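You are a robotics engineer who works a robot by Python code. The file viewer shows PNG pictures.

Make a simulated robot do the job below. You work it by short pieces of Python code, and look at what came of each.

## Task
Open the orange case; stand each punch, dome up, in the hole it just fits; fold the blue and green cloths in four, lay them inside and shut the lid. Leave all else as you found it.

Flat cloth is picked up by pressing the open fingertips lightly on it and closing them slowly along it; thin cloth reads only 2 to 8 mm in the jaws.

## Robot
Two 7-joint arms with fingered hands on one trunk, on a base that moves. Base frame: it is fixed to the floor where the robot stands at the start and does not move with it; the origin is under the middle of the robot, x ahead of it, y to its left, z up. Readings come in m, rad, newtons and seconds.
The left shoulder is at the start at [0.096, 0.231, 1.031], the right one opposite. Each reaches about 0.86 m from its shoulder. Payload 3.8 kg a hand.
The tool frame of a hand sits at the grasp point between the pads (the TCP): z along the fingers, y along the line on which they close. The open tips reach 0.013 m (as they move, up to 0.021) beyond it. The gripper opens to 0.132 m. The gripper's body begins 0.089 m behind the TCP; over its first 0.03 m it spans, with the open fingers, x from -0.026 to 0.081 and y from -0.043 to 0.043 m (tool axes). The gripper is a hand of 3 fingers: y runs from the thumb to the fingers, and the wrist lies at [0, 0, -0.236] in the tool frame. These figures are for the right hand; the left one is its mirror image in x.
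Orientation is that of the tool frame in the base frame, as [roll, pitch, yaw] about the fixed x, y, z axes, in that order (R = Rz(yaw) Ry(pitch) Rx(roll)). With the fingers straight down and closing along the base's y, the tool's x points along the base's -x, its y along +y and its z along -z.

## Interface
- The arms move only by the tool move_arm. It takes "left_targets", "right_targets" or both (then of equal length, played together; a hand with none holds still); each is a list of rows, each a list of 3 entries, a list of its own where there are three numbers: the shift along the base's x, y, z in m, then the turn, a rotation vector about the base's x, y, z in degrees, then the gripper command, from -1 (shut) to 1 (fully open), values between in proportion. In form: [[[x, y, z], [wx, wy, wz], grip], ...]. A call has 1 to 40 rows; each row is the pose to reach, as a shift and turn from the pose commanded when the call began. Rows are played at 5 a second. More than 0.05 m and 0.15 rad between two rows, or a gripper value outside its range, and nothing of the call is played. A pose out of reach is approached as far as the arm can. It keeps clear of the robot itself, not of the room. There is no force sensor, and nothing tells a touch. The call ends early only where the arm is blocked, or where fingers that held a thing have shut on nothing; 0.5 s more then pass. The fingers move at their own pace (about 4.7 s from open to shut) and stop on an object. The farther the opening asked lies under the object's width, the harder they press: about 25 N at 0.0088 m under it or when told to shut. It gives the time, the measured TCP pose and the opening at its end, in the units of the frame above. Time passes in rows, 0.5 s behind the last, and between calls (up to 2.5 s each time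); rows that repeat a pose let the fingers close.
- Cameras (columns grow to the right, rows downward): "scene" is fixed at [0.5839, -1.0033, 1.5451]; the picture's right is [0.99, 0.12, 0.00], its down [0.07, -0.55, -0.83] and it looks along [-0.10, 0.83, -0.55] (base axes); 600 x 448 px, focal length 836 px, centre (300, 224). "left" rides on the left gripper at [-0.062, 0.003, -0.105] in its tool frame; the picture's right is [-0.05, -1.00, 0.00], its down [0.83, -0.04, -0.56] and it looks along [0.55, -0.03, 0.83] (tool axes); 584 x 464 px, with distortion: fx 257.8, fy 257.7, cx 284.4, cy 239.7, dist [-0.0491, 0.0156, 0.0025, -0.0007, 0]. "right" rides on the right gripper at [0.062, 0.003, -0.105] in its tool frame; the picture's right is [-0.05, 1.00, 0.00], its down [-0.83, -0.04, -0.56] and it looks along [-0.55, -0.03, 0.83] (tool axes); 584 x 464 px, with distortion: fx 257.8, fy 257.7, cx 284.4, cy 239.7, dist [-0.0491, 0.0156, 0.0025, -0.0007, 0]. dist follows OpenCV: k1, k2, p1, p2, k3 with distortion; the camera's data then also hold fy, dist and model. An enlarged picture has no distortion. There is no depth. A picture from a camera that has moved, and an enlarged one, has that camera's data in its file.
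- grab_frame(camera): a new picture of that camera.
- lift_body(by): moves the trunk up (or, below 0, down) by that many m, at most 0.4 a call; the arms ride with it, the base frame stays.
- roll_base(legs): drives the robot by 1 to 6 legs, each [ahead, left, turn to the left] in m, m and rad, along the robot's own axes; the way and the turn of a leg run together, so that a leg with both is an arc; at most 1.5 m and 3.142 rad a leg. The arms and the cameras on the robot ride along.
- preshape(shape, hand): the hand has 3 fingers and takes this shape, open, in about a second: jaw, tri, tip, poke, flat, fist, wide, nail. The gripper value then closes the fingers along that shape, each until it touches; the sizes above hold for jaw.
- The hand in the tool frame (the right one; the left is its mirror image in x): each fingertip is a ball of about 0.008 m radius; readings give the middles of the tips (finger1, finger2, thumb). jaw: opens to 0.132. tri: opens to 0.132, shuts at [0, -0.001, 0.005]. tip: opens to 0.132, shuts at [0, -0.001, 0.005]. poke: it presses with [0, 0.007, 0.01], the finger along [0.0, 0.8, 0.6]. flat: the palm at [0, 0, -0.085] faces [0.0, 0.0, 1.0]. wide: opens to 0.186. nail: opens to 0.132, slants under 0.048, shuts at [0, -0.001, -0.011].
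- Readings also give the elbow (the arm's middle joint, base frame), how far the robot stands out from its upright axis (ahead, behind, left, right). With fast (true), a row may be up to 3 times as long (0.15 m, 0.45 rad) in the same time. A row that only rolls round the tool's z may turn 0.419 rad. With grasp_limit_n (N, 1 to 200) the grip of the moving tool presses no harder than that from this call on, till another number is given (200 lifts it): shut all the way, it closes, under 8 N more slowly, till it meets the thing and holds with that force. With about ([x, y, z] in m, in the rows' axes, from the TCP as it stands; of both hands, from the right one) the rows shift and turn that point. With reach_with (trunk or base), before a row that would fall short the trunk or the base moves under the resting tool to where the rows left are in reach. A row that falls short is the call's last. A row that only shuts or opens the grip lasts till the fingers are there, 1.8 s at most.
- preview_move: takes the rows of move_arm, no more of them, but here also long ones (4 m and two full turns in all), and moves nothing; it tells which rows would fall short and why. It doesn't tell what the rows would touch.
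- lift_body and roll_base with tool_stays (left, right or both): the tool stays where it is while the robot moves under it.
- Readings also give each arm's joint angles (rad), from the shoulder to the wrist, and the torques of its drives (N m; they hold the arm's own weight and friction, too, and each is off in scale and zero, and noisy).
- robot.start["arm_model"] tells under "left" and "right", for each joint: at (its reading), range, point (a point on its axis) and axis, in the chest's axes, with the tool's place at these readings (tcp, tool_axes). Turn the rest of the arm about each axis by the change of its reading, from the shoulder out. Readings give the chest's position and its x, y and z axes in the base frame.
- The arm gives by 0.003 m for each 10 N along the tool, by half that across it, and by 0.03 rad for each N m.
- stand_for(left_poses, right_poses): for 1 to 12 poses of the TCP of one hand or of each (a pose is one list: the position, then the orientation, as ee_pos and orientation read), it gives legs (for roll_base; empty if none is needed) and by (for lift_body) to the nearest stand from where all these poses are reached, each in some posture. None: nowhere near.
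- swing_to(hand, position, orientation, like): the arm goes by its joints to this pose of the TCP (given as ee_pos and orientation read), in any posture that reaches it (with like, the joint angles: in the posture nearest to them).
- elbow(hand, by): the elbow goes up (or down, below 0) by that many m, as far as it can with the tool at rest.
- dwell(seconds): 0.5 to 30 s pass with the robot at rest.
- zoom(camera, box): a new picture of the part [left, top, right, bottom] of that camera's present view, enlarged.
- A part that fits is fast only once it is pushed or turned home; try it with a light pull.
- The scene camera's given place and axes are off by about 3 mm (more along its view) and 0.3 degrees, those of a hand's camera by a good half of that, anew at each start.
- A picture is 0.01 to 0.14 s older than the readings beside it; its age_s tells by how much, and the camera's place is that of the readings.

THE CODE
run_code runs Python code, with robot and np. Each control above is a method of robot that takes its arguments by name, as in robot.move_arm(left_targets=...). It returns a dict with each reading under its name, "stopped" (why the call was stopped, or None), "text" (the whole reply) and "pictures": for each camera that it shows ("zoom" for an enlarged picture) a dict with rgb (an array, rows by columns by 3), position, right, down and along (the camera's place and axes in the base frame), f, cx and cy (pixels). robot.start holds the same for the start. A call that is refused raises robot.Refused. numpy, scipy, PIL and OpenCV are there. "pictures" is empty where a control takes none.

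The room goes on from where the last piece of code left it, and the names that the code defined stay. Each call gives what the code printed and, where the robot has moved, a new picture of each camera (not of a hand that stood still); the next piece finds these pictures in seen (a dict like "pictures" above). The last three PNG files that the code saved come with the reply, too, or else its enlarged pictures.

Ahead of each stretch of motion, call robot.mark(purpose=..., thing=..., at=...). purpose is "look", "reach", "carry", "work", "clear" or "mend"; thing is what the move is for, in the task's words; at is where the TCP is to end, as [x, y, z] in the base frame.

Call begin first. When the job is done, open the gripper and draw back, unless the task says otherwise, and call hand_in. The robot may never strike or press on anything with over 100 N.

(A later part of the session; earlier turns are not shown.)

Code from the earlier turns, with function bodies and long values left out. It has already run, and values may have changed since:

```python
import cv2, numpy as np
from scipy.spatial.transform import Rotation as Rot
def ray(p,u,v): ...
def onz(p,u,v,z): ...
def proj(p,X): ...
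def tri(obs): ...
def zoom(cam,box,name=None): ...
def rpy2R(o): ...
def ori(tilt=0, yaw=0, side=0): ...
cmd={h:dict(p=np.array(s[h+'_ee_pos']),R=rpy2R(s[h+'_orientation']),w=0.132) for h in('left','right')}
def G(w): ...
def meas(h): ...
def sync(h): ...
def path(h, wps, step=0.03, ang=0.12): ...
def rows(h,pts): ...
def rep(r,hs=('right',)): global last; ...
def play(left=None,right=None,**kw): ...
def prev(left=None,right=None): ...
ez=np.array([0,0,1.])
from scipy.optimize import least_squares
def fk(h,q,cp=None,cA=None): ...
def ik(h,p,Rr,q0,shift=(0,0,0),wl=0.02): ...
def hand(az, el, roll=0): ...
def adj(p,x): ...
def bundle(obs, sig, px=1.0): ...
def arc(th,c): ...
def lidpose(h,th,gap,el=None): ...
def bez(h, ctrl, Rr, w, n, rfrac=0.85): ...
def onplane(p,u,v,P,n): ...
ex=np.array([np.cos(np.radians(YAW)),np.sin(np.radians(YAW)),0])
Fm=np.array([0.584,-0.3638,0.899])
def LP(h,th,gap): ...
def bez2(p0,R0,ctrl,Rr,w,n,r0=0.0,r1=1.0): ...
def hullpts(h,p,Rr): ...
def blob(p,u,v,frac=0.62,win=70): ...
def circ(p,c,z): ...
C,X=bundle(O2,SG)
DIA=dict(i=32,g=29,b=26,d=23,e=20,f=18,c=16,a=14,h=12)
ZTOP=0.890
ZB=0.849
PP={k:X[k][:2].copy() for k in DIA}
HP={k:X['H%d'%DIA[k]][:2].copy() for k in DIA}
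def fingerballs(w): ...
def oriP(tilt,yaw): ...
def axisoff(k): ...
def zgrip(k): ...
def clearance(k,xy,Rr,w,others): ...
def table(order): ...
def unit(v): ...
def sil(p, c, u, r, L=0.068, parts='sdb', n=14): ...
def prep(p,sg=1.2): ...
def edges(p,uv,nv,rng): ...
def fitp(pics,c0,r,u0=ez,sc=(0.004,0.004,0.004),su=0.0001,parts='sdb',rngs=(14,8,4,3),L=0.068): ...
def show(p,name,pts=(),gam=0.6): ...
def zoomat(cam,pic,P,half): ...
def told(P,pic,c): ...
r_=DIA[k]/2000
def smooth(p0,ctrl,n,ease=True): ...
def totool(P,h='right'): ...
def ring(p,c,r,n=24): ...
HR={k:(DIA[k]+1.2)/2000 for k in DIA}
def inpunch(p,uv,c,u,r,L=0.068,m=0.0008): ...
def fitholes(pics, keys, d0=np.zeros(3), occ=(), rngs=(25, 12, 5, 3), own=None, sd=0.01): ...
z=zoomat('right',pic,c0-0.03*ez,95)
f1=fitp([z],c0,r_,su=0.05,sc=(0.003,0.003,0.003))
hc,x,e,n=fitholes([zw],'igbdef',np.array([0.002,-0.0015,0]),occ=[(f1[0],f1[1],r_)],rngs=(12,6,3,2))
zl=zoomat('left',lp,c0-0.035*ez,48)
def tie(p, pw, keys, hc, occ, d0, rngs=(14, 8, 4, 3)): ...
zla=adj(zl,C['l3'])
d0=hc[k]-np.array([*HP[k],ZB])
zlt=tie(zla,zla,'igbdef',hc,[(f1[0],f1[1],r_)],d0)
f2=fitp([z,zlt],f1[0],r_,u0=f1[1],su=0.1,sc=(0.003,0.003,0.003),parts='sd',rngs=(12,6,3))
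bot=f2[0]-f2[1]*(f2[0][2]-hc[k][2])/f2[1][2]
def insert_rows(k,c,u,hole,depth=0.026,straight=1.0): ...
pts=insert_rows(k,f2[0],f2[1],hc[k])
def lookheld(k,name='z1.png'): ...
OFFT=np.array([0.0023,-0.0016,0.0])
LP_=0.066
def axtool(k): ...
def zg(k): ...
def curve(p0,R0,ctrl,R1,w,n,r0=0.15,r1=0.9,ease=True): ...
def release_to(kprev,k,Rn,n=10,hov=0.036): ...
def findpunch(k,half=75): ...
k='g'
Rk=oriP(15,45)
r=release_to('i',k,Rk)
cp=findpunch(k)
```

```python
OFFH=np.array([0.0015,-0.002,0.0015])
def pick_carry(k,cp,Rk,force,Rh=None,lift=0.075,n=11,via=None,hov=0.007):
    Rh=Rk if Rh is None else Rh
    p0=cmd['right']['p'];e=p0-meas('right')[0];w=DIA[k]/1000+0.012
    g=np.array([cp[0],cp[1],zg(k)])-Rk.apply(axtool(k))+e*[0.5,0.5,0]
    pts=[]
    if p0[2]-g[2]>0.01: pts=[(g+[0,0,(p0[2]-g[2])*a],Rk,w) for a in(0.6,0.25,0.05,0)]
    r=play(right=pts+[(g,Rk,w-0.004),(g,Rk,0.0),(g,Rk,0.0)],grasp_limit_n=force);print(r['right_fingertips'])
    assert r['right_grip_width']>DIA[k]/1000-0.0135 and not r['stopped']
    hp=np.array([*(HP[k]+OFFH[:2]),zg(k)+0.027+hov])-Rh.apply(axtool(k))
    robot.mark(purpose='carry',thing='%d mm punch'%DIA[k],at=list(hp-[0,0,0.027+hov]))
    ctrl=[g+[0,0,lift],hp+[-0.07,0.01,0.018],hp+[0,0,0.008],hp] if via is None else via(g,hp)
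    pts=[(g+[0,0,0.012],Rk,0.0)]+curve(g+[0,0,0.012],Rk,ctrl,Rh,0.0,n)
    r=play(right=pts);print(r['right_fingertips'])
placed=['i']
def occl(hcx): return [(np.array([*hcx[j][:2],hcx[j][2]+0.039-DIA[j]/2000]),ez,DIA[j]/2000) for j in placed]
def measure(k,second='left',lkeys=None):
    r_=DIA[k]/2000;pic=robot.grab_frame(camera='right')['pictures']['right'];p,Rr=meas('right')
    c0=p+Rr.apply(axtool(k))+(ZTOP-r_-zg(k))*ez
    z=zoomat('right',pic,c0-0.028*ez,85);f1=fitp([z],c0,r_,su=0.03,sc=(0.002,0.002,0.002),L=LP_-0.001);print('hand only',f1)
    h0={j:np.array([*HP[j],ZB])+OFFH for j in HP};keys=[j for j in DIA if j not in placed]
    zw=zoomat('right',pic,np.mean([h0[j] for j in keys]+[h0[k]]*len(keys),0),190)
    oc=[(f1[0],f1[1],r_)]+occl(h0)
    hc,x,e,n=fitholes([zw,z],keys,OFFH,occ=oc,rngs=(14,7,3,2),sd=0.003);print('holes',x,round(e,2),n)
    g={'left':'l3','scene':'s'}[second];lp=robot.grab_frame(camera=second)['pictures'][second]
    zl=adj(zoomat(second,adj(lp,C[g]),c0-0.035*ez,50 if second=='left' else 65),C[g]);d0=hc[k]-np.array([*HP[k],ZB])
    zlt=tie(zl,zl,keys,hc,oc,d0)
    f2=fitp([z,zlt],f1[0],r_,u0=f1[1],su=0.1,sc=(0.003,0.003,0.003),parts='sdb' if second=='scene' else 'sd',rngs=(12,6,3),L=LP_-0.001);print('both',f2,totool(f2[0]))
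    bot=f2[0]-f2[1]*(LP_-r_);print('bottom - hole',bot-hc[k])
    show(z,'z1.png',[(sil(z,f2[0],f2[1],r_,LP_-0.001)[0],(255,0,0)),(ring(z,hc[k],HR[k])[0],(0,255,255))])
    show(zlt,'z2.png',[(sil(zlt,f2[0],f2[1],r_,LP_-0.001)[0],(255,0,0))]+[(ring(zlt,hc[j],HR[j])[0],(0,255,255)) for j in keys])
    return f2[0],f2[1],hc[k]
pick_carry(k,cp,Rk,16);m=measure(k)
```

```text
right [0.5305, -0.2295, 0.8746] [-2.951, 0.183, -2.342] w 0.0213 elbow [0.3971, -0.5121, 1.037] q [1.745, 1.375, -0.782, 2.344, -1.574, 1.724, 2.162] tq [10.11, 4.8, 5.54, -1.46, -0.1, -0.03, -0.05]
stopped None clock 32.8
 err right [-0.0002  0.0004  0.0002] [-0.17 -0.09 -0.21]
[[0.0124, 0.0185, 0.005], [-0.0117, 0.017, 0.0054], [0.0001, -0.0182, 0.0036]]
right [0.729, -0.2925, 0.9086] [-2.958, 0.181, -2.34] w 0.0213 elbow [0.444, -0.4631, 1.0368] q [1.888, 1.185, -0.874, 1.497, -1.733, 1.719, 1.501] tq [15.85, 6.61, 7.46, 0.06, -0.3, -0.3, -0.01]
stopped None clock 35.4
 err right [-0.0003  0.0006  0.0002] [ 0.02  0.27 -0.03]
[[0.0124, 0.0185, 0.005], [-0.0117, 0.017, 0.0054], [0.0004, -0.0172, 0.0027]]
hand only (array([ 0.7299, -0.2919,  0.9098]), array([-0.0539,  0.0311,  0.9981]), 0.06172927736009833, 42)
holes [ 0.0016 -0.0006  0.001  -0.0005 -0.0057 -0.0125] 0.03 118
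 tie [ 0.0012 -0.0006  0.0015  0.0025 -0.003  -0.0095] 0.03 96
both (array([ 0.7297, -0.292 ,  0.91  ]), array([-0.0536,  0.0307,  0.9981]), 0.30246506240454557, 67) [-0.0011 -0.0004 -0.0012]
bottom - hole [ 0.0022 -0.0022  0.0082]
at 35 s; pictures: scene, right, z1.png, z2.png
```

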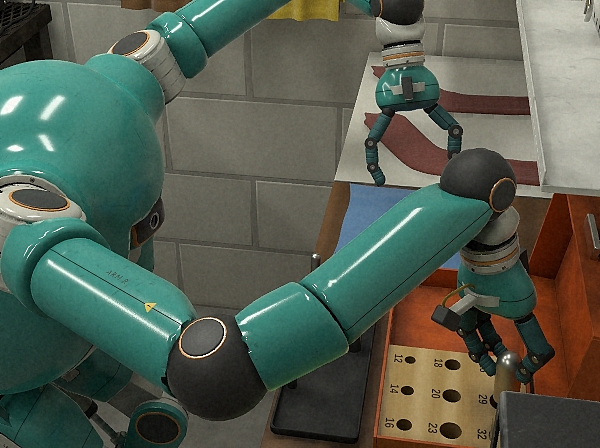

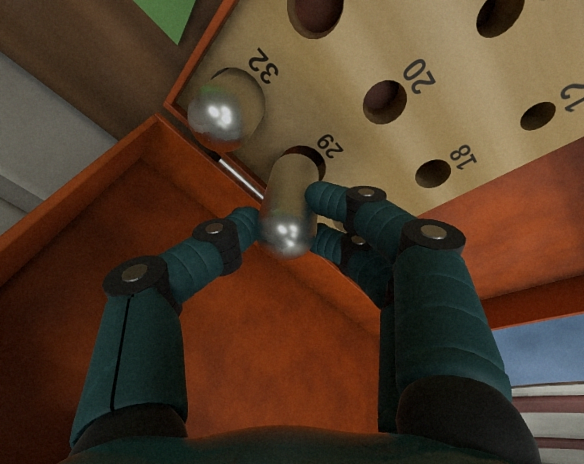

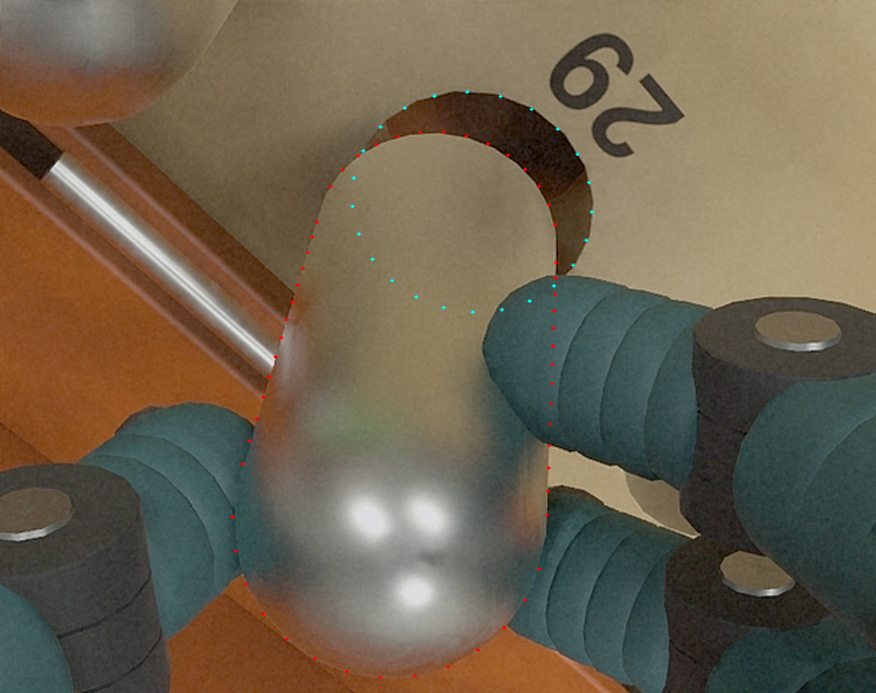

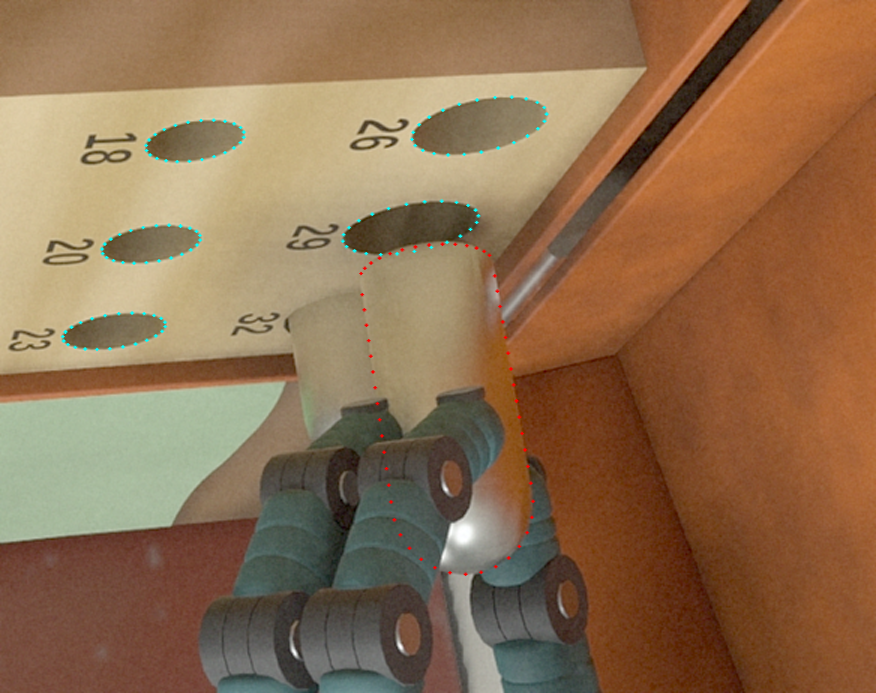

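```python
def put(k,m):
    pts=insert_rows(k,*m);robot.mark(purpose='carry',thing='%d mm punch'%DIA[k],at=list(pts[-1][0]))
    t0=totool(m[0]);r=play(right=pts)
    r_=DIA[k]/2000;pic=robot.grab_frame(camera='right')['pictures']['right'];p,Rr=meas('right');c0=p+Rr.apply(t0)
    z=zoomat('right',pic,c0-0.015*ez,85);f=fitp([z],c0,r_,su=0.02,sc=(0.003,0.003,0.003),parts='sd',L=0.04)
    top=f[0][2]+r_-m[2][2];print('top above block',round(top,4),'slip',totool(f[0])-t0,f[2:])
    show(z,'z3.png',[(sil(z,f[0],f[1],r_,0.04,'sd')[0],(255,0,0))])
    ok=not r['stopped'] and top<0.0425 and abs(p[2]-cmd['right']['p'][2])<0.002
    if ok: placed.append(k)
    return ok
if put(k,m):
    k='b';Rk=oriP(17,38);release_to('g',k,Rk,n=12);cp=findpunch(k)
```

```text
right [0.7297, -0.2926, 0.8746] [-3.014, 0.17, -2.353] w 0.0213 elbow [0.4451, -0.464, 1.0219] q [1.831, 1.169, -0.88, 1.466, -1.717, 1.679, 1.482] tq [16.03, 5.92, 7.22, -0.21, -0.12, -0.11, -0.09]
stopped None clock 37.2
 err right [-0.0001 -0.0001  0.0003] [ 0.01 -0.1  -0.21]
top above block 0.0403 slip [-0.0004  0.     -0.0002] (0.09187300667188954, 26)
right [0.7285, -0.2928, 0.9065] [-3.016, 0.17, -2.353] w 0.0338 elbow [0.4479, -0.459, 1.0359] q [1.89, 1.168, -0.866, 1.436, -1.696, 1.74, 1.471] tq [15.02, 5.18, 6.12, -0.29, -0.11, -0.06, -0.05]
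stopped None clock 39.1
 err right [-0.0003 -0.0003  0.0002] [ 0.09 -0.02 -0.19]
right [0.5276, -0.0692, 0.9119] [-2.955, 0.234, -2.454] w 0.0383 elbow [0.4899, -0.3629, 1.0912] q [2.211, 0.899, -1.112, 2.14, -1.55, 1.752, 2.635] tq [12.67, 3.1, 5.93, -2.05, -0.23, 0.05, -0.08]
stopped None clock 41.8
 err right [-0.      0.0004  0.    ] [ 0.03 -0.09  0.14]
punch b [ 0.5314 -0.0678  0.8778] shift [0.0027 0.0005 0.0008] (0.4026101909891867, 40)
at 42 s; pictures: scene, right, z3.png, z1.png
```

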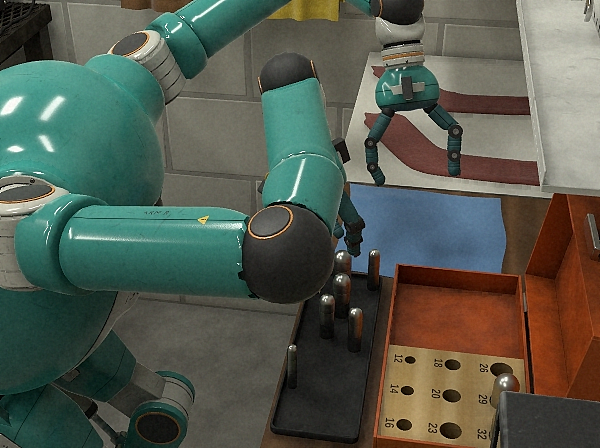

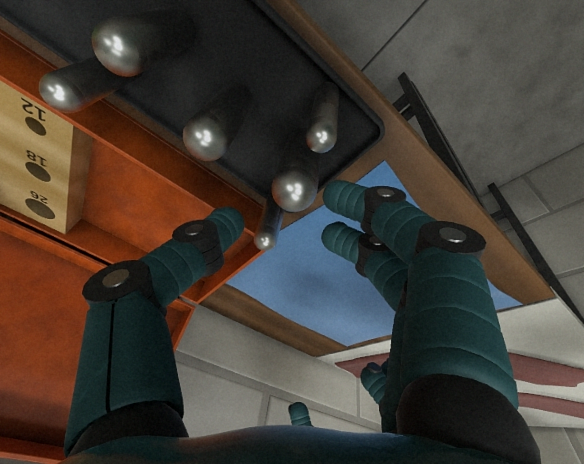

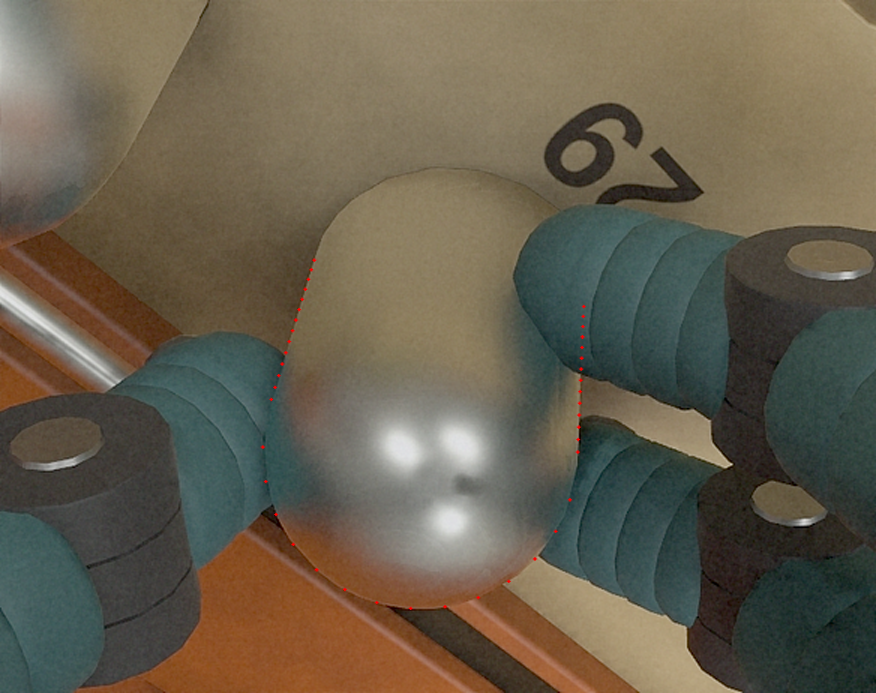

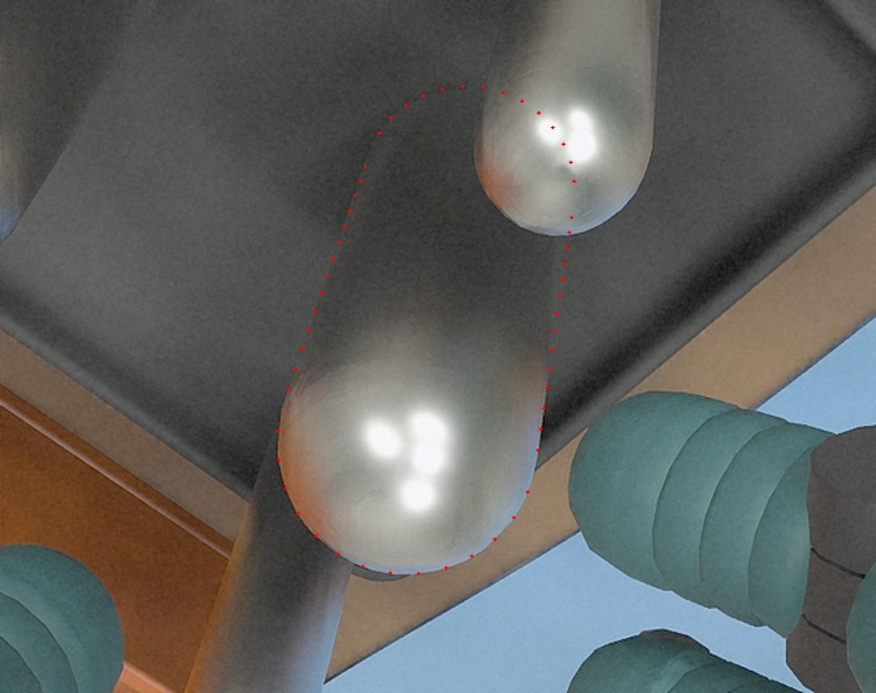

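```python
def straightvia(lift=0.085,back=0.08,h=0.02):
    def f(g,hp):
        d=hp-g;d[2]=0;d=unit(d);return [g+[0,0,lift],hp-d*back+[0,0,h],hp+[0,0,0.008],hp]
    return f
OFFH=np.array([0.0018,-0.0005,0.001])
pick_carry(k,cp,Rk,14,n=12,via=straightvia());m=measure(k)
```

```text
right [0.53, -0.0691, 0.876] [-2.955, 0.234, -2.454] w 0.0194 elbow [0.494, -0.3651, 1.07] q [2.145, 0.89, -1.155, 2.169, -1.635, 1.714, 2.653] tq [13.15, 3.18, 6.07, -1.46, -0.22, 0.09, -0.05]
stopped None clock 44.5
 err right [-0.0003  0.0002  0.0001] [ 0.03 -0.09  0.14]
[[0.0118, 0.0179, 0.0055], [-0.0122, 0.0164, 0.0049], [0.0002, -0.0164, 0.0032]]
right [0.7322, -0.2385, 0.9101] [-2.958, 0.229, -2.454] w 0.0181 elbow [0.4559, -0.4419, 1.065] q [2.053, 1.147, -1.107, 1.529, -1.67, 1.607, 1.751] tq [16.25, 4.82, 7.47, -0.72, -0.36, -0.27, -0.01]
stopped None clock 47.2
 err right [0.0002 0.0003 0.0002] [-0.02  0.24  0.18]
[[0.0118, 0.0179, 0.0055], [-0.0122, 0.0164, 0.0049], [0.0005, -0.017, 0.0038]]
hand only (array([ 0.7327, -0.2382,  0.9119]), array([-0.0083,  0.0224,  0.9997]), 0.5709893273142311, 31)
holes [ 0.0023 -0.0008  0.0013  0.0012  0.001  -0.0102] 0.04 56
 tie [ 0.0017  0.0002  0.0023  0.0048 -0.0006 -0.0052] 0.02 66
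both (array([ 0.7338, -0.2374,  0.9113]), array([-0.051 ,  0.0493,  0.9975]), 0.42012614932029113, 68) [-0.0021 -0.0003 -0.0007]
bottom - hole [ 0.0024 -0.0014  0.0081]
at 47 s; pictures: scene, right, z1.png, z2.png
```

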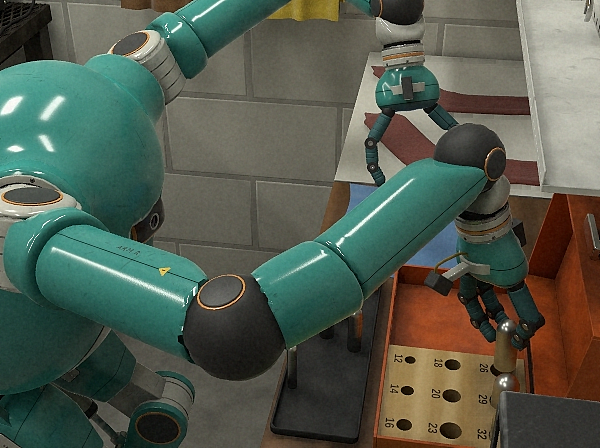

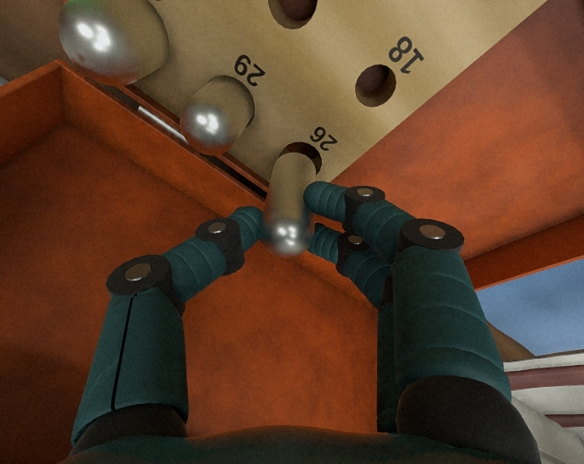

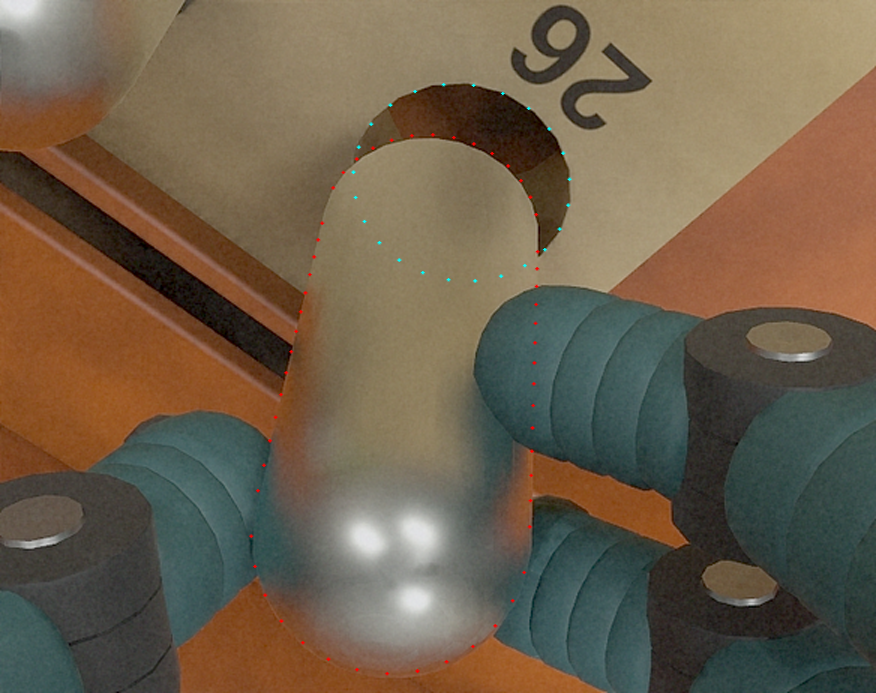

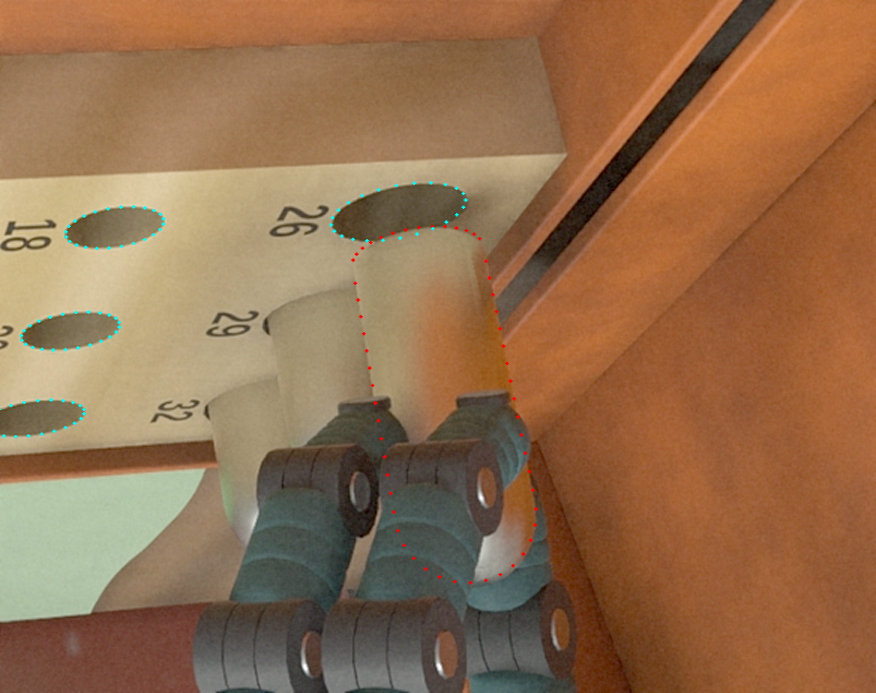

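```python
if put(k,m):
    k='d';Rk=oriP(6,40);OFFT=np.array([0.004,-0.0012,0]);release_to('b',k,Rk,n=10);cp=findpunch(k)
```

```text
right [0.7322, -0.2402, 0.8762] [-3.026, 0.225, -2.471] w 0.0181 elbow [0.455, -0.4468, 1.0481] q [1.983, 1.148, -1.101, 1.511, -1.646, 1.552, 1.731] tq [16.27, 4.65, 7.49, -0.93, -0.2, -0.25, -0.08]
stopped None clock 48.9
 err right [-0.     -0.0003  0.0003] [-0.03 -0.13  0.09]
top above block 0.0406 slip [-0.0001  0.0003 -0.0005] (0.05791024498122903, 26)
right [0.7309, -0.2397, 0.9078] [-3.028, 0.225, -2.471] w 0.0302 elbow [0.4558, -0.443, 1.0608] q [2.033, 1.145, -1.08, 1.484, -1.62, 1.611, 1.717] tq [15.31, 4.06, 6.3, -1.01, -0.2, -0.09, -0.05]
stopped None clock 50.8
 err right [-0.0003  0.0002 -0.0001] [ 0.06 -0.06  0.11]
right [0.5327, -0.1226, 0.9136] [-3.077, 0.078, -2.442] w 0.0338 elbow [0.4699, -0.4121, 1.0849] q [2.147, 1.056, -1.075, 2.058, -1.37, 1.752, 2.391] tq [12.68, 3.34, 5.9, -1.64, -0.14, -0.01, -0.08]
stopped None clock 53.3
 err right [-0.001   0.0004  0.0001] [ 0.05  0.2  -0.06]
punch d [ 0.5342 -0.1216  0.8782] shift [ 0.0005  0.0001 -0.0003] (0.45206827976596214, 39)
at 53 s; pictures: scene, right, z3.png, z1.png
```

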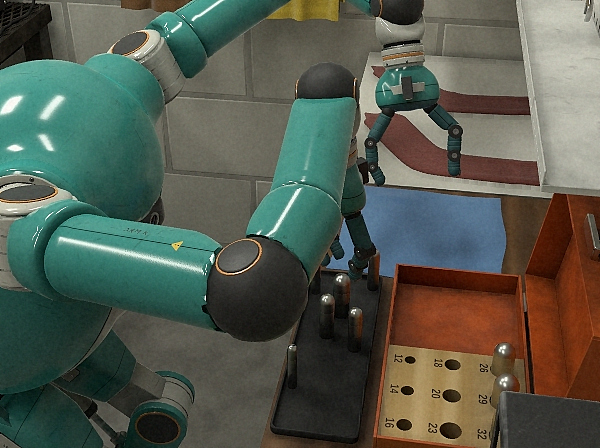

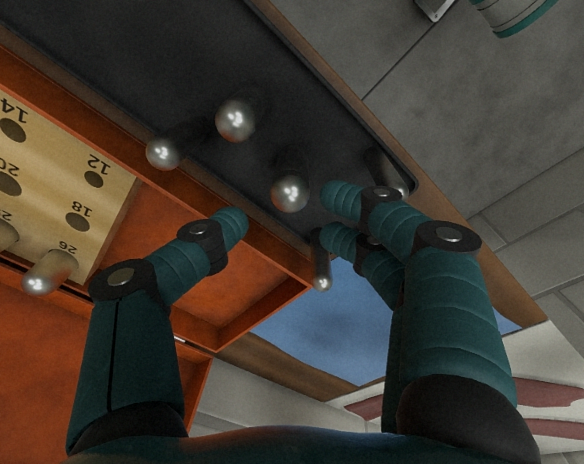

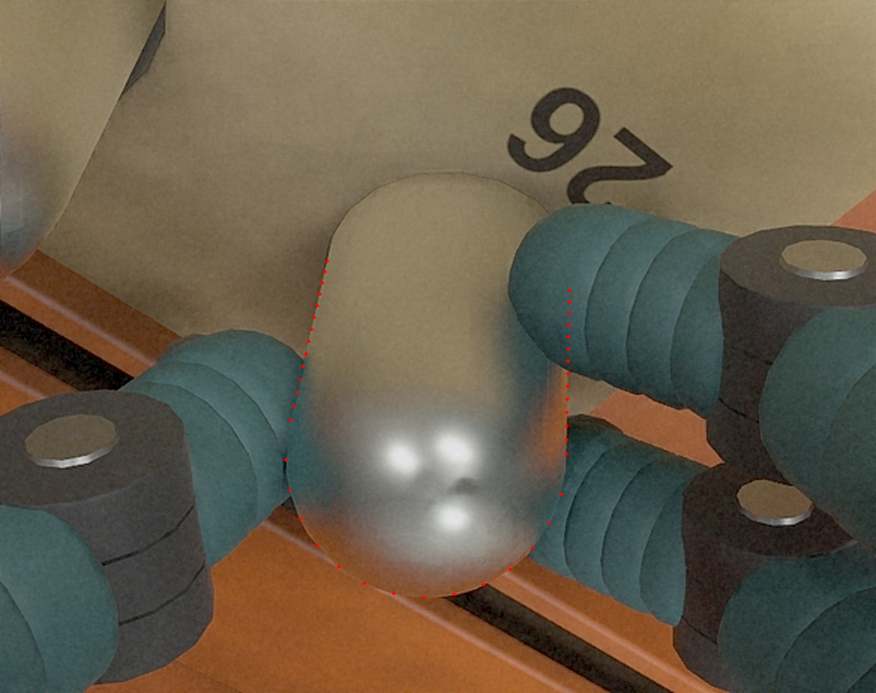

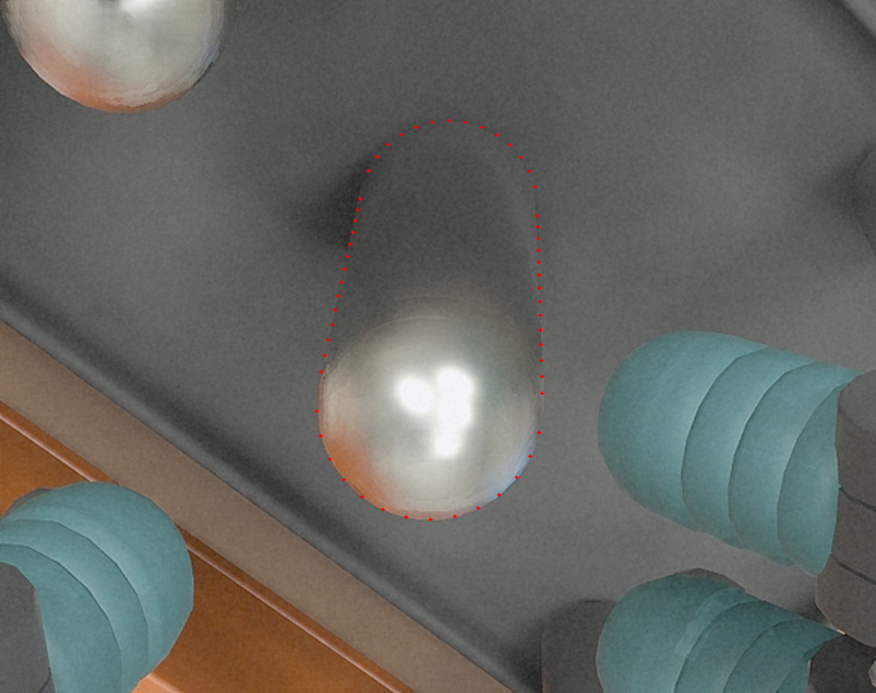

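```python
def carry_clear(k,Rk,via,n=12,Rh=None,cp=None):
    Rh=Rk if Rh is None else Rh
    g=np.array([*(PP[k]+OFFT[:2]),zg(k)])-Rk.apply(axtool(k));hp=np.array([*(HP[k]+OFFH[:2]),zg(k)+0.034])-Rh.apply(axtool(k));res={};low=1
    for p,Rr,_ in curve(g+[0,0,0.012],Rk,via(g,hp),Rh,0,60):
        a=p+Rr.apply(axtool(k));zb=a[2]-(zg(k)-0.824)
        for j in DIA:
            if j==k: continue
            c=HP[j]+OFFH[:2] if j in placed else PP[j]+OFFT[:2]
            if zb<0.895: res[j]=min(res.get(j,1),np.linalg.norm(a[:2]-c)-(DIA[k]+DIA[j])/2000)
        if -0.002<(a-Fm)@ex+DIA[k]/2000 and (a-Fm)@ex-DIA[k]/2000<0.008: low=min(low,zb-0.855)
    print('rim',round(low,3),{j:round(float(v),3) for j,v in res.items() if v<0.04})
viad=lambda g,hp:[g+[0.005,0,0.075],np.array([0.65,-0.14,0.925]),hp+[-0.025,0.04,0.014],hp+[0,0,0.008],hp]
carry_clear(k,Rk,viad)
pick_carry(k,cp,Rk,12,n=12,via=viad);m=measure(k)
```

```text
rim 0.019 {'i': 0.03, 'e': 0.026, 'f': 0.026}
right [0.5344, -0.1234, 0.8775] [-3.075, 0.078, -2.442] w 0.014 elbow [0.472, -0.4159, 1.0661] q [2.079, 1.054, -1.107, 2.096, -1.447, 1.703, 2.398] tq [12.8, 3.74, 6.17, -1.39, -0.06, 0.03, -0.03]
stopped None clock 56.0
 err right [-0.0002 -0.0002 -0.    ] [-0.04  0.13 -0.07]
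[[0.0121, 0.0147, 0.0048], [-0.0121, 0.0136, 0.0052], [0.0001, -0.0161, 0.0044]]
right [0.6695, -0.3425, 0.9116] [-3.077, 0.08, -2.442] w 0.0135 elbow [0.4031, -0.502, 1.0721] q [1.988, 1.393, -1.072, 1.574, -1.475, 1.728, 1.543] tq [13.4, 4.99, 7.04, -0.89, -0.11, -0.06, 0.01]
stopped None clock 58.9
 err right [-0.0004  0.0003  0.0001] [ 0.12  0.11 -0.06]
[[0.0121, 0.0147, 0.0048], [-0.0121, 0.0136, 0.0052], [0.0009, -0.0155, 0.0046]]
hand only (array([ 0.67  , -0.3417,  0.9131]), array([-0.033 ,  0.0215,  0.9992]), 0.04850437063044121, 37)
holes [ 0.0021 -0.0005  0.0006 -0.0003 -0.002  -0.0121] 0.02 102
 tie [ 0.0016 -0.0008  0.001   0.0022  0.0003 -0.0116] 0.02 124
both (array([ 0.6701, -0.3416,  0.9129]), array([-0.026 ,  0.0288,  0.9992]), 0.38450687592357835, 64) [-0.0011  0.0002 -0.0013]
bottom - hole [ 0.0019 -0.0014  0.0088]
at 59 s; pictures: scene, right, z1.png, z2.png
```

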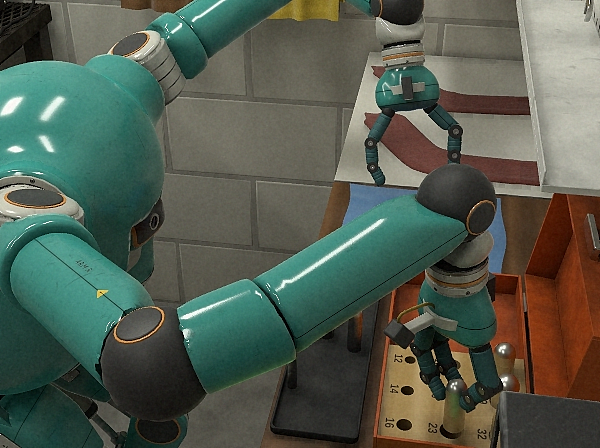

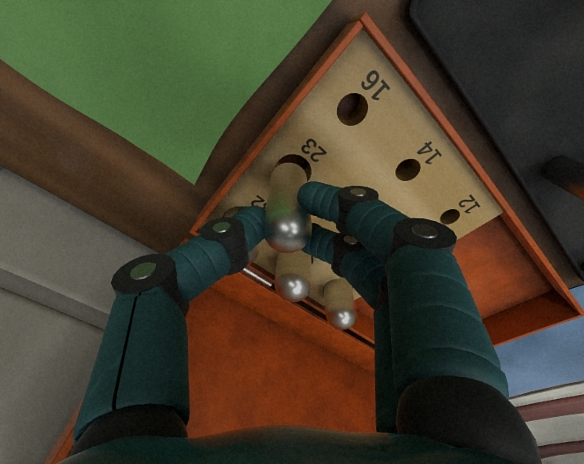

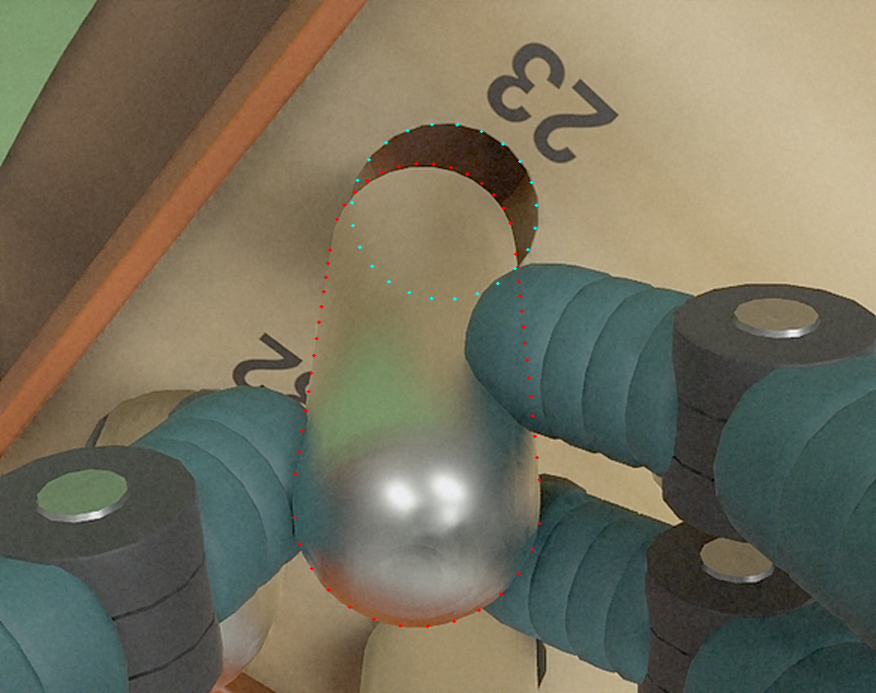

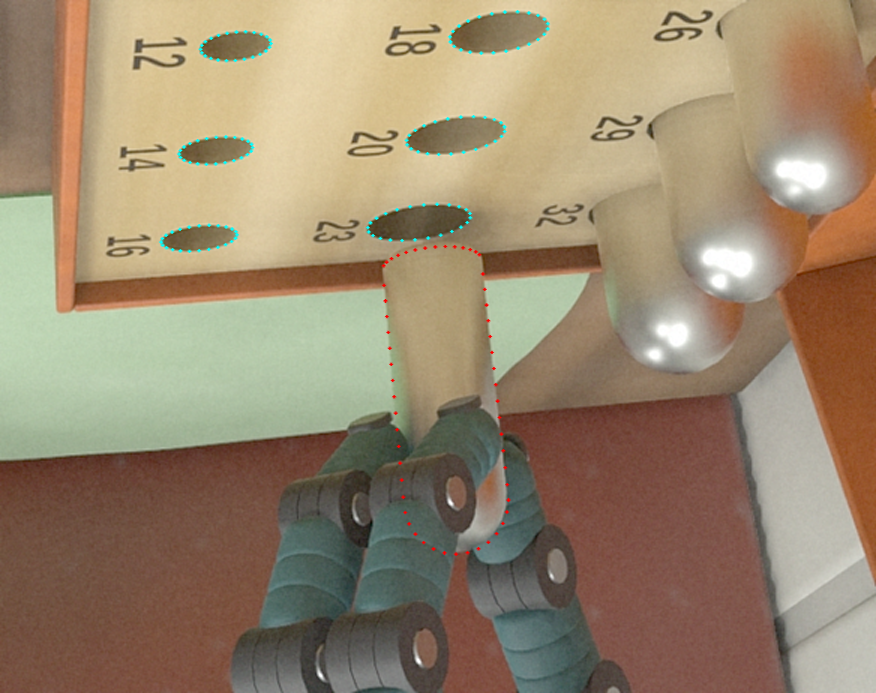

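```python
if put(k,m):
    k='f';Rk=oriP(5,40);OFFT=np.array([0.0035,-0.0012,0]);release_to('d',k,Rk,n=8);cp=findpunch(k,65)
    carry_clear(k,Rk,straightvia(0.085,0.04,0.015))
```

```text
right [0.6686, -0.3423, 0.8775] [-3.114, 0.079, -2.444] w 0.0135 elbow [0.4012, -0.5062, 1.0588] q [1.916, 1.395, -1.077, 1.583, -1.47, 1.663, 1.534] tq [12.66, 5.77, 6.83, -1.06, -0.07, 0.1, -0.05]
stopped None clock 60.6
 err right [-0.0008  0.0006  0.0008] [ 0.05  0.03 -0.  ]
top above block 0.0397 slip [-0.0007 -0.0002  0.001 ] (0.21831891428341904, 21)
right [0.6681, -0.343, 0.9087] [-3.116, 0.079, -2.445] w 0.0278 elbow [0.4039, -0.5018, 1.0691] q [1.97, 1.389, -1.056, 1.548, -1.45, 1.735, 1.524] tq [13.32, 4.69, 6.65, -1.06, 0.05, 0.12, -0.03]
stopped None clock 62.4
 err right [-0.0003 -0.0001 -0.    ] [ 0.14  0.1  -0.05]
right [0.556, -0.1908, 0.9161] [-3.087, 0.071, -2.443] w 0.0302 elbow [0.4361, -0.4648, 1.0811] q [2.075, 1.244, -1.038, 2.037, -1.358, 1.754, 2.18] tq [11.82, 3.42, 6.02, -1.82, -0.05, -0.02, -0.07]
stopped None clock 64.3
 err right [-0.0004  0.0006  0.0001] [ 0.22 -0.13 -0.07]
punch f [ 0.5562 -0.1898  0.8805] shift [ 0.     -0.0001 -0.0005] (0.47897533421221905, 42)
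rim 0.022 {'b': 0.036, 'e': 0.026}
at 64 s; pictures: scene, right, z3.png, z1.png
```

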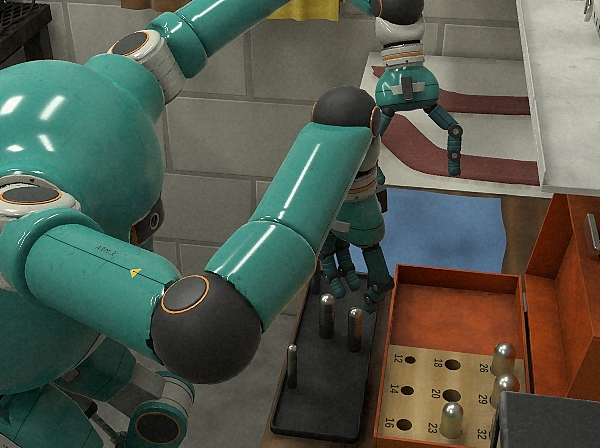

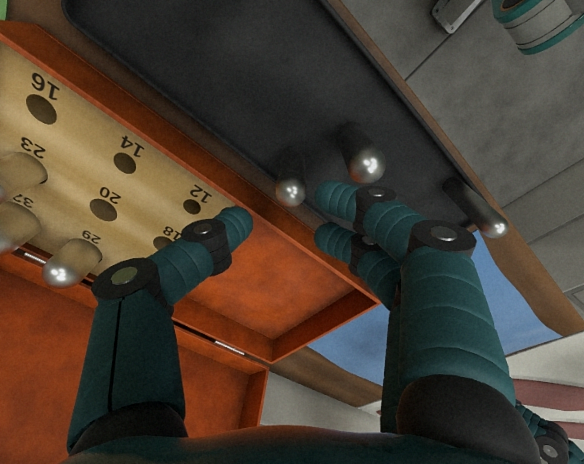

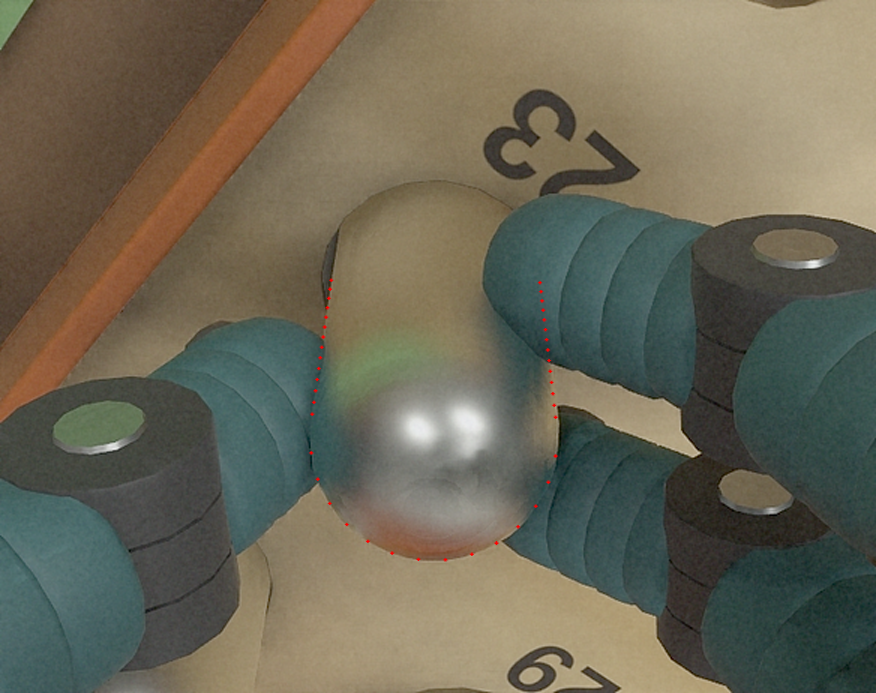

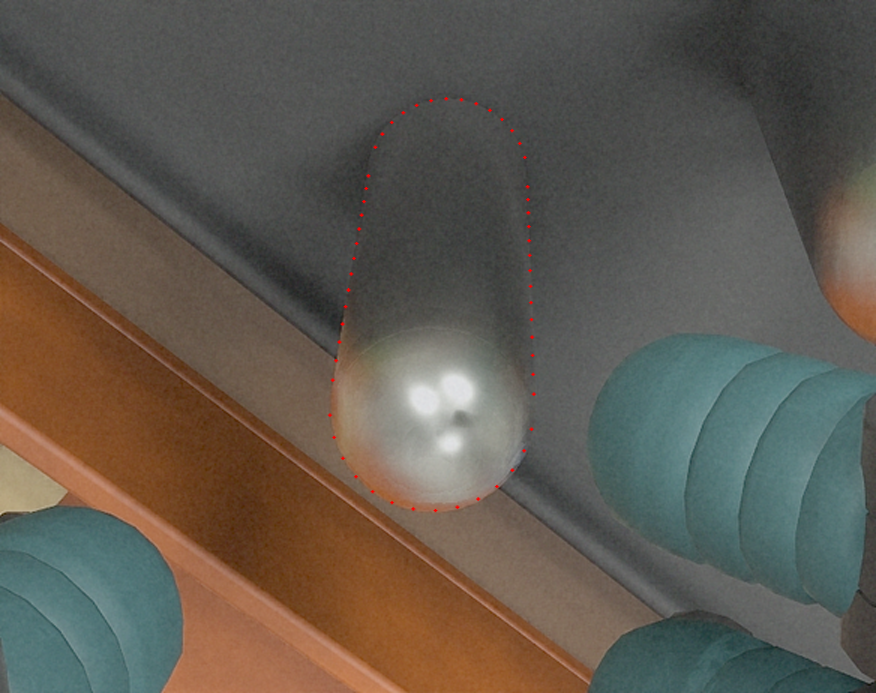

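```python
insert_rows.__defaults__=(0.025,1.0)
OFFH=np.array([0.001,0.0002,0.0006])
pick_carry(k,cp,Rk,8,n=8,via=straightvia(0.085,0.04,0.015));m=measure(k)
```

```text
right [0.5566, -0.1915, 0.88] [-3.087, 0.071, -2.443] w 0.0105 elbow [0.4351, -0.4698, 1.068] q [2.021, 1.253, -1.086, 2.079, -1.421, 1.682, 2.185] tq [12.55, 3.85, 6.3, -1.53, 0.05, 0.07, -0.06]
stopped None clock 67.4
 err right [-0.0001  0.0003 -0.    ] [ 0.22 -0.13 -0.07]
[[0.0116, 0.0117, 0.0051], [-0.0117, 0.011, 0.0049], [0.0003, -0.0133, 0.0022]]
right [0.6744, -0.2357, 0.9142] [-3.084, 0.064, -2.443] w 0.0097 elbow [0.4541, -0.4439, 1.071] q [2.068, 1.155, -1.091, 1.56, -1.497, 1.773, 1.766] tq [15.05, 4.82, 6.77, -0.87, -0.11, -0.05, -0.03]
stopped None clock 69.5
 err right [-0.0002 -0.0003  0.0002] [-0.17  0.07 -0.09]
[[0.0116, 0.0117, 0.0051], [-0.0117, 0.011, 0.0049], [0.0003, -0.0133, 0.0022]]
hand only (array([ 0.6745, -0.2347,  0.9151]), array([0.0134, 0.0072, 0.9999]), 0.324794058488834, 26)
holes [ 0.0018 -0.0009  0.0016  0.0003 -0.0005 -0.0082] 0.03 89
 tie [ 0.0015  0.0002  0.0027  0.0033 -0.0002 -0.0079] 0.04 74
both (array([ 0.6742, -0.235 ,  0.9157]), array([-0.0469,  0.0238,  0.9986]), 0.43540688113830844, 63) [-0.0004  0.0006 -0.0015]
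bottom - hole [ 0.0014 -0.0012  0.0081]
at 70 s; pictures: scene, right, z1.png, z2.png
```

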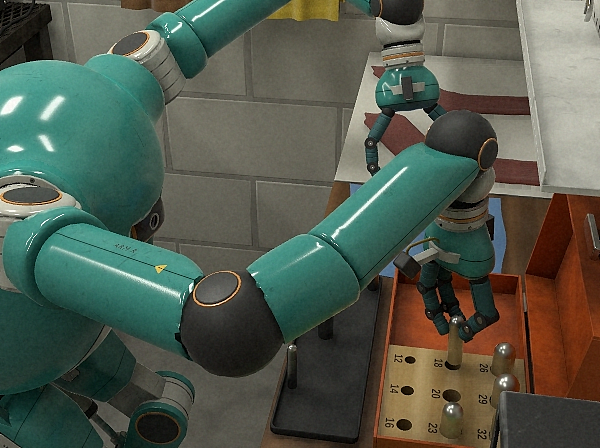

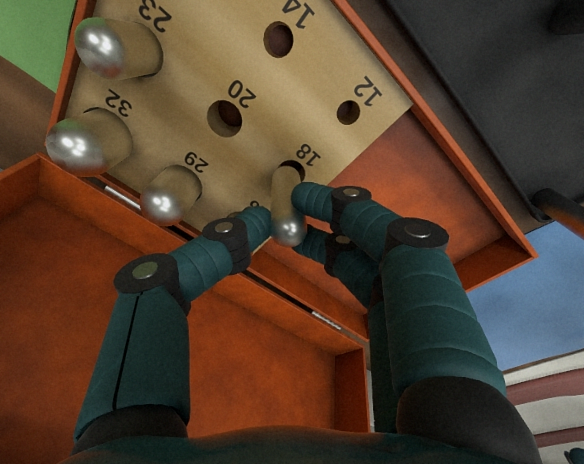

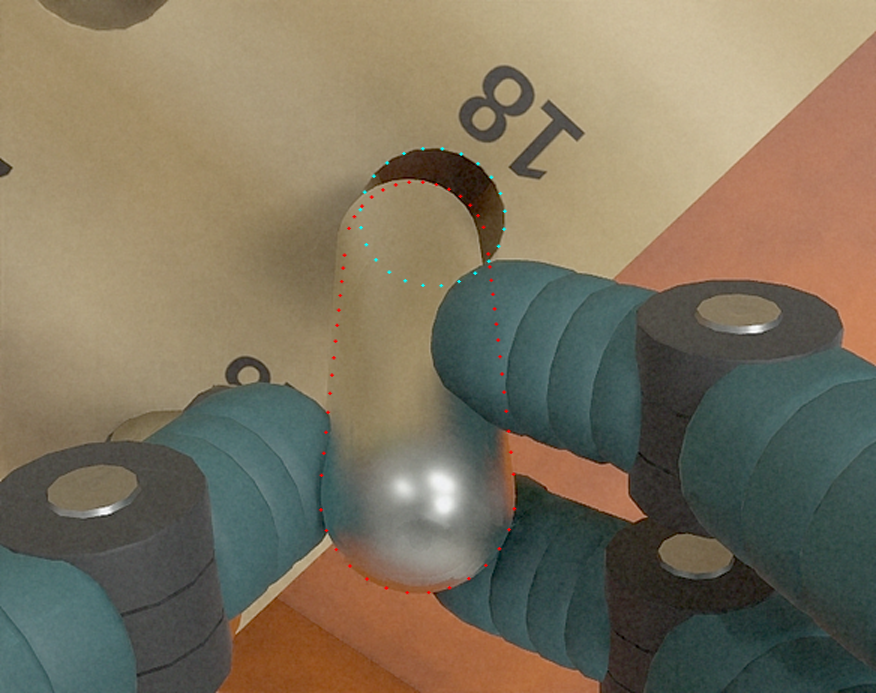

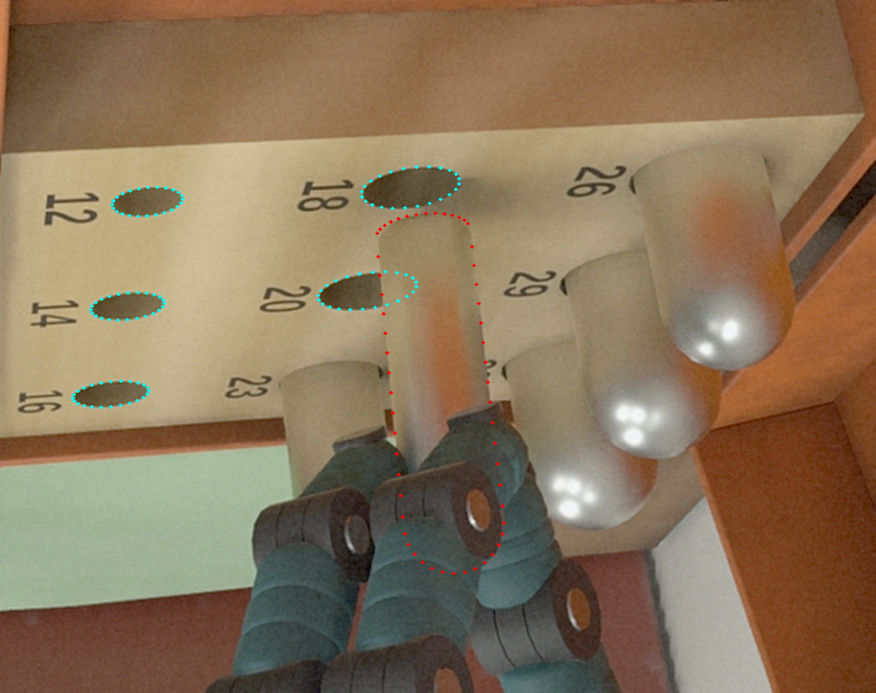

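```python
def fitp2(pp,c0,r,u0,rngs=(14,10,6,4,3),L=0.065):
    x=np.zeros(5)
    def mk(x): return c0+x[:3],unit(u0+np.array([x[3],x[4],0]))
    for rng in rngs:
        D=[]
        for p,parts in pp:
            uv,nv,T=sil(p,*mk(x),r,L,parts);E,ok,st=edges(p,uv,nv,rng);D.append((E,nv,ok*np.clip(st/3,0.2,1)*np.where(T=='b',2,1)))
        def f(x): return np.concatenate([((sil(p,*mk(x),r,L,parts)[0]-E)*nv).sum(1)*w for (p,parts),(E,nv,w) in zip(pp,D)]+[x[:3]/0.003,x[3:]/0.1])
        rs=least_squares(f,x,loss='cauchy',f_scale=max(1,rng/2),x_scale=[1e-3]*3+[1e-2]*2);x=rs.x
    ff=rs.fun[:-5];return mk(x)+(round(float(np.median(np.abs(ff[ff!=0]))),2),int((ff!=0).sum()))
def measure(k,seconds=('left',)):
    r_=DIA[k]/2000;pic=robot.grab_frame(camera='right')['pictures']['right'];p,Rr=meas('right')
    c0=p+Rr.apply(axtool(k))+(ZTOP-r_-zg(k))*ez;u0=unit(np.array([-0.035,0.03,1]))
    z=zoomat('right',pic,c0-0.028*ez,70);f1=fitp2([(z,'sdb')],c0,r_,u0);print('hand only',f1)
    h0={j:np.array([*HP[j],ZB])+OFFH for j in HP};keys=[j for j in DIA if j not in placed]
    zw=zoomat('right',pic,np.mean([h0[j] for j in keys]+[h0[k]]*len(keys),0),190)
    oc=[(f1[0],f1[1],r_)]+occl(h0)
    hc,x,e,n=fitholes([zw,z],keys,OFFH,occ=oc,rngs=(14,7,3,2),sd=0.003 if len(keys)>2 else 0.0007);print('holes',x,round(e,2),n)
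    pp=[(z,'sdb')]
    for second in seconds:
        g={'left':'l3','scene':'s'}[second];lp=robot.grab_frame(camera=second)['pictures'][second]
        zl=adj(zoomat(second,adj(lp,C[g]),c0-0.035*ez,50 if second=='left' else 65),C[g]);d0=hc[k]-np.array([*HP[k],ZB])
        pp.append((tie(zl,zl,keys,hc,oc,d0),'sd'))
    f2=fitp2(pp,f1[0],r_,f1[1],rngs=(10,6,4,3));print('both',f2,totool(f2[0]))
    for f in(f1,f2): print('bottom - hole',f[0]-f[1]*(LP_-r_)-hc[k])
    for i,(q,_) in enumerate(pp): show(q,'z%d.png'%(i+1),[(sil(q,f2[0],f2[1],r_,LP_-0.001)[0],(255,0,0))]+[(ring(q,hc[j],HR[j])[0],(0,255,255)) for j in keys])
    return f2[0],f2[1],hc[k]
m=measure(k,('left','scene'))
```

```text
hand only (array([ 0.6744, -0.2347,  0.9153]), array([-0.0515,  0.0458,  0.9976]), 0.04, 37)
holes [ 0.0018 -0.001   0.0017  0.0024 -0.0017 -0.0095] 0.02 92
 tie [ 0.0015 -0.0019  0.0019  0.0036  0.0005 -0.01  ] 0.08 76
 tie [ 0.0017 -0.0015  0.0022  0.0054  0.002  -0.0107] 0.17 50
both (array([ 0.6743, -0.2348,  0.9154]), array([-0.0508,  0.0442,  0.9977]), 0.43, 114) [-0.0006  0.0006 -0.0013]
bottom - hole [ 0.0018 -0.0021  0.0076]
bottom - hole [ 0.0017 -0.0021  0.0077]
at 70 s; pictures: z1.png, z2.png, z3.png
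```

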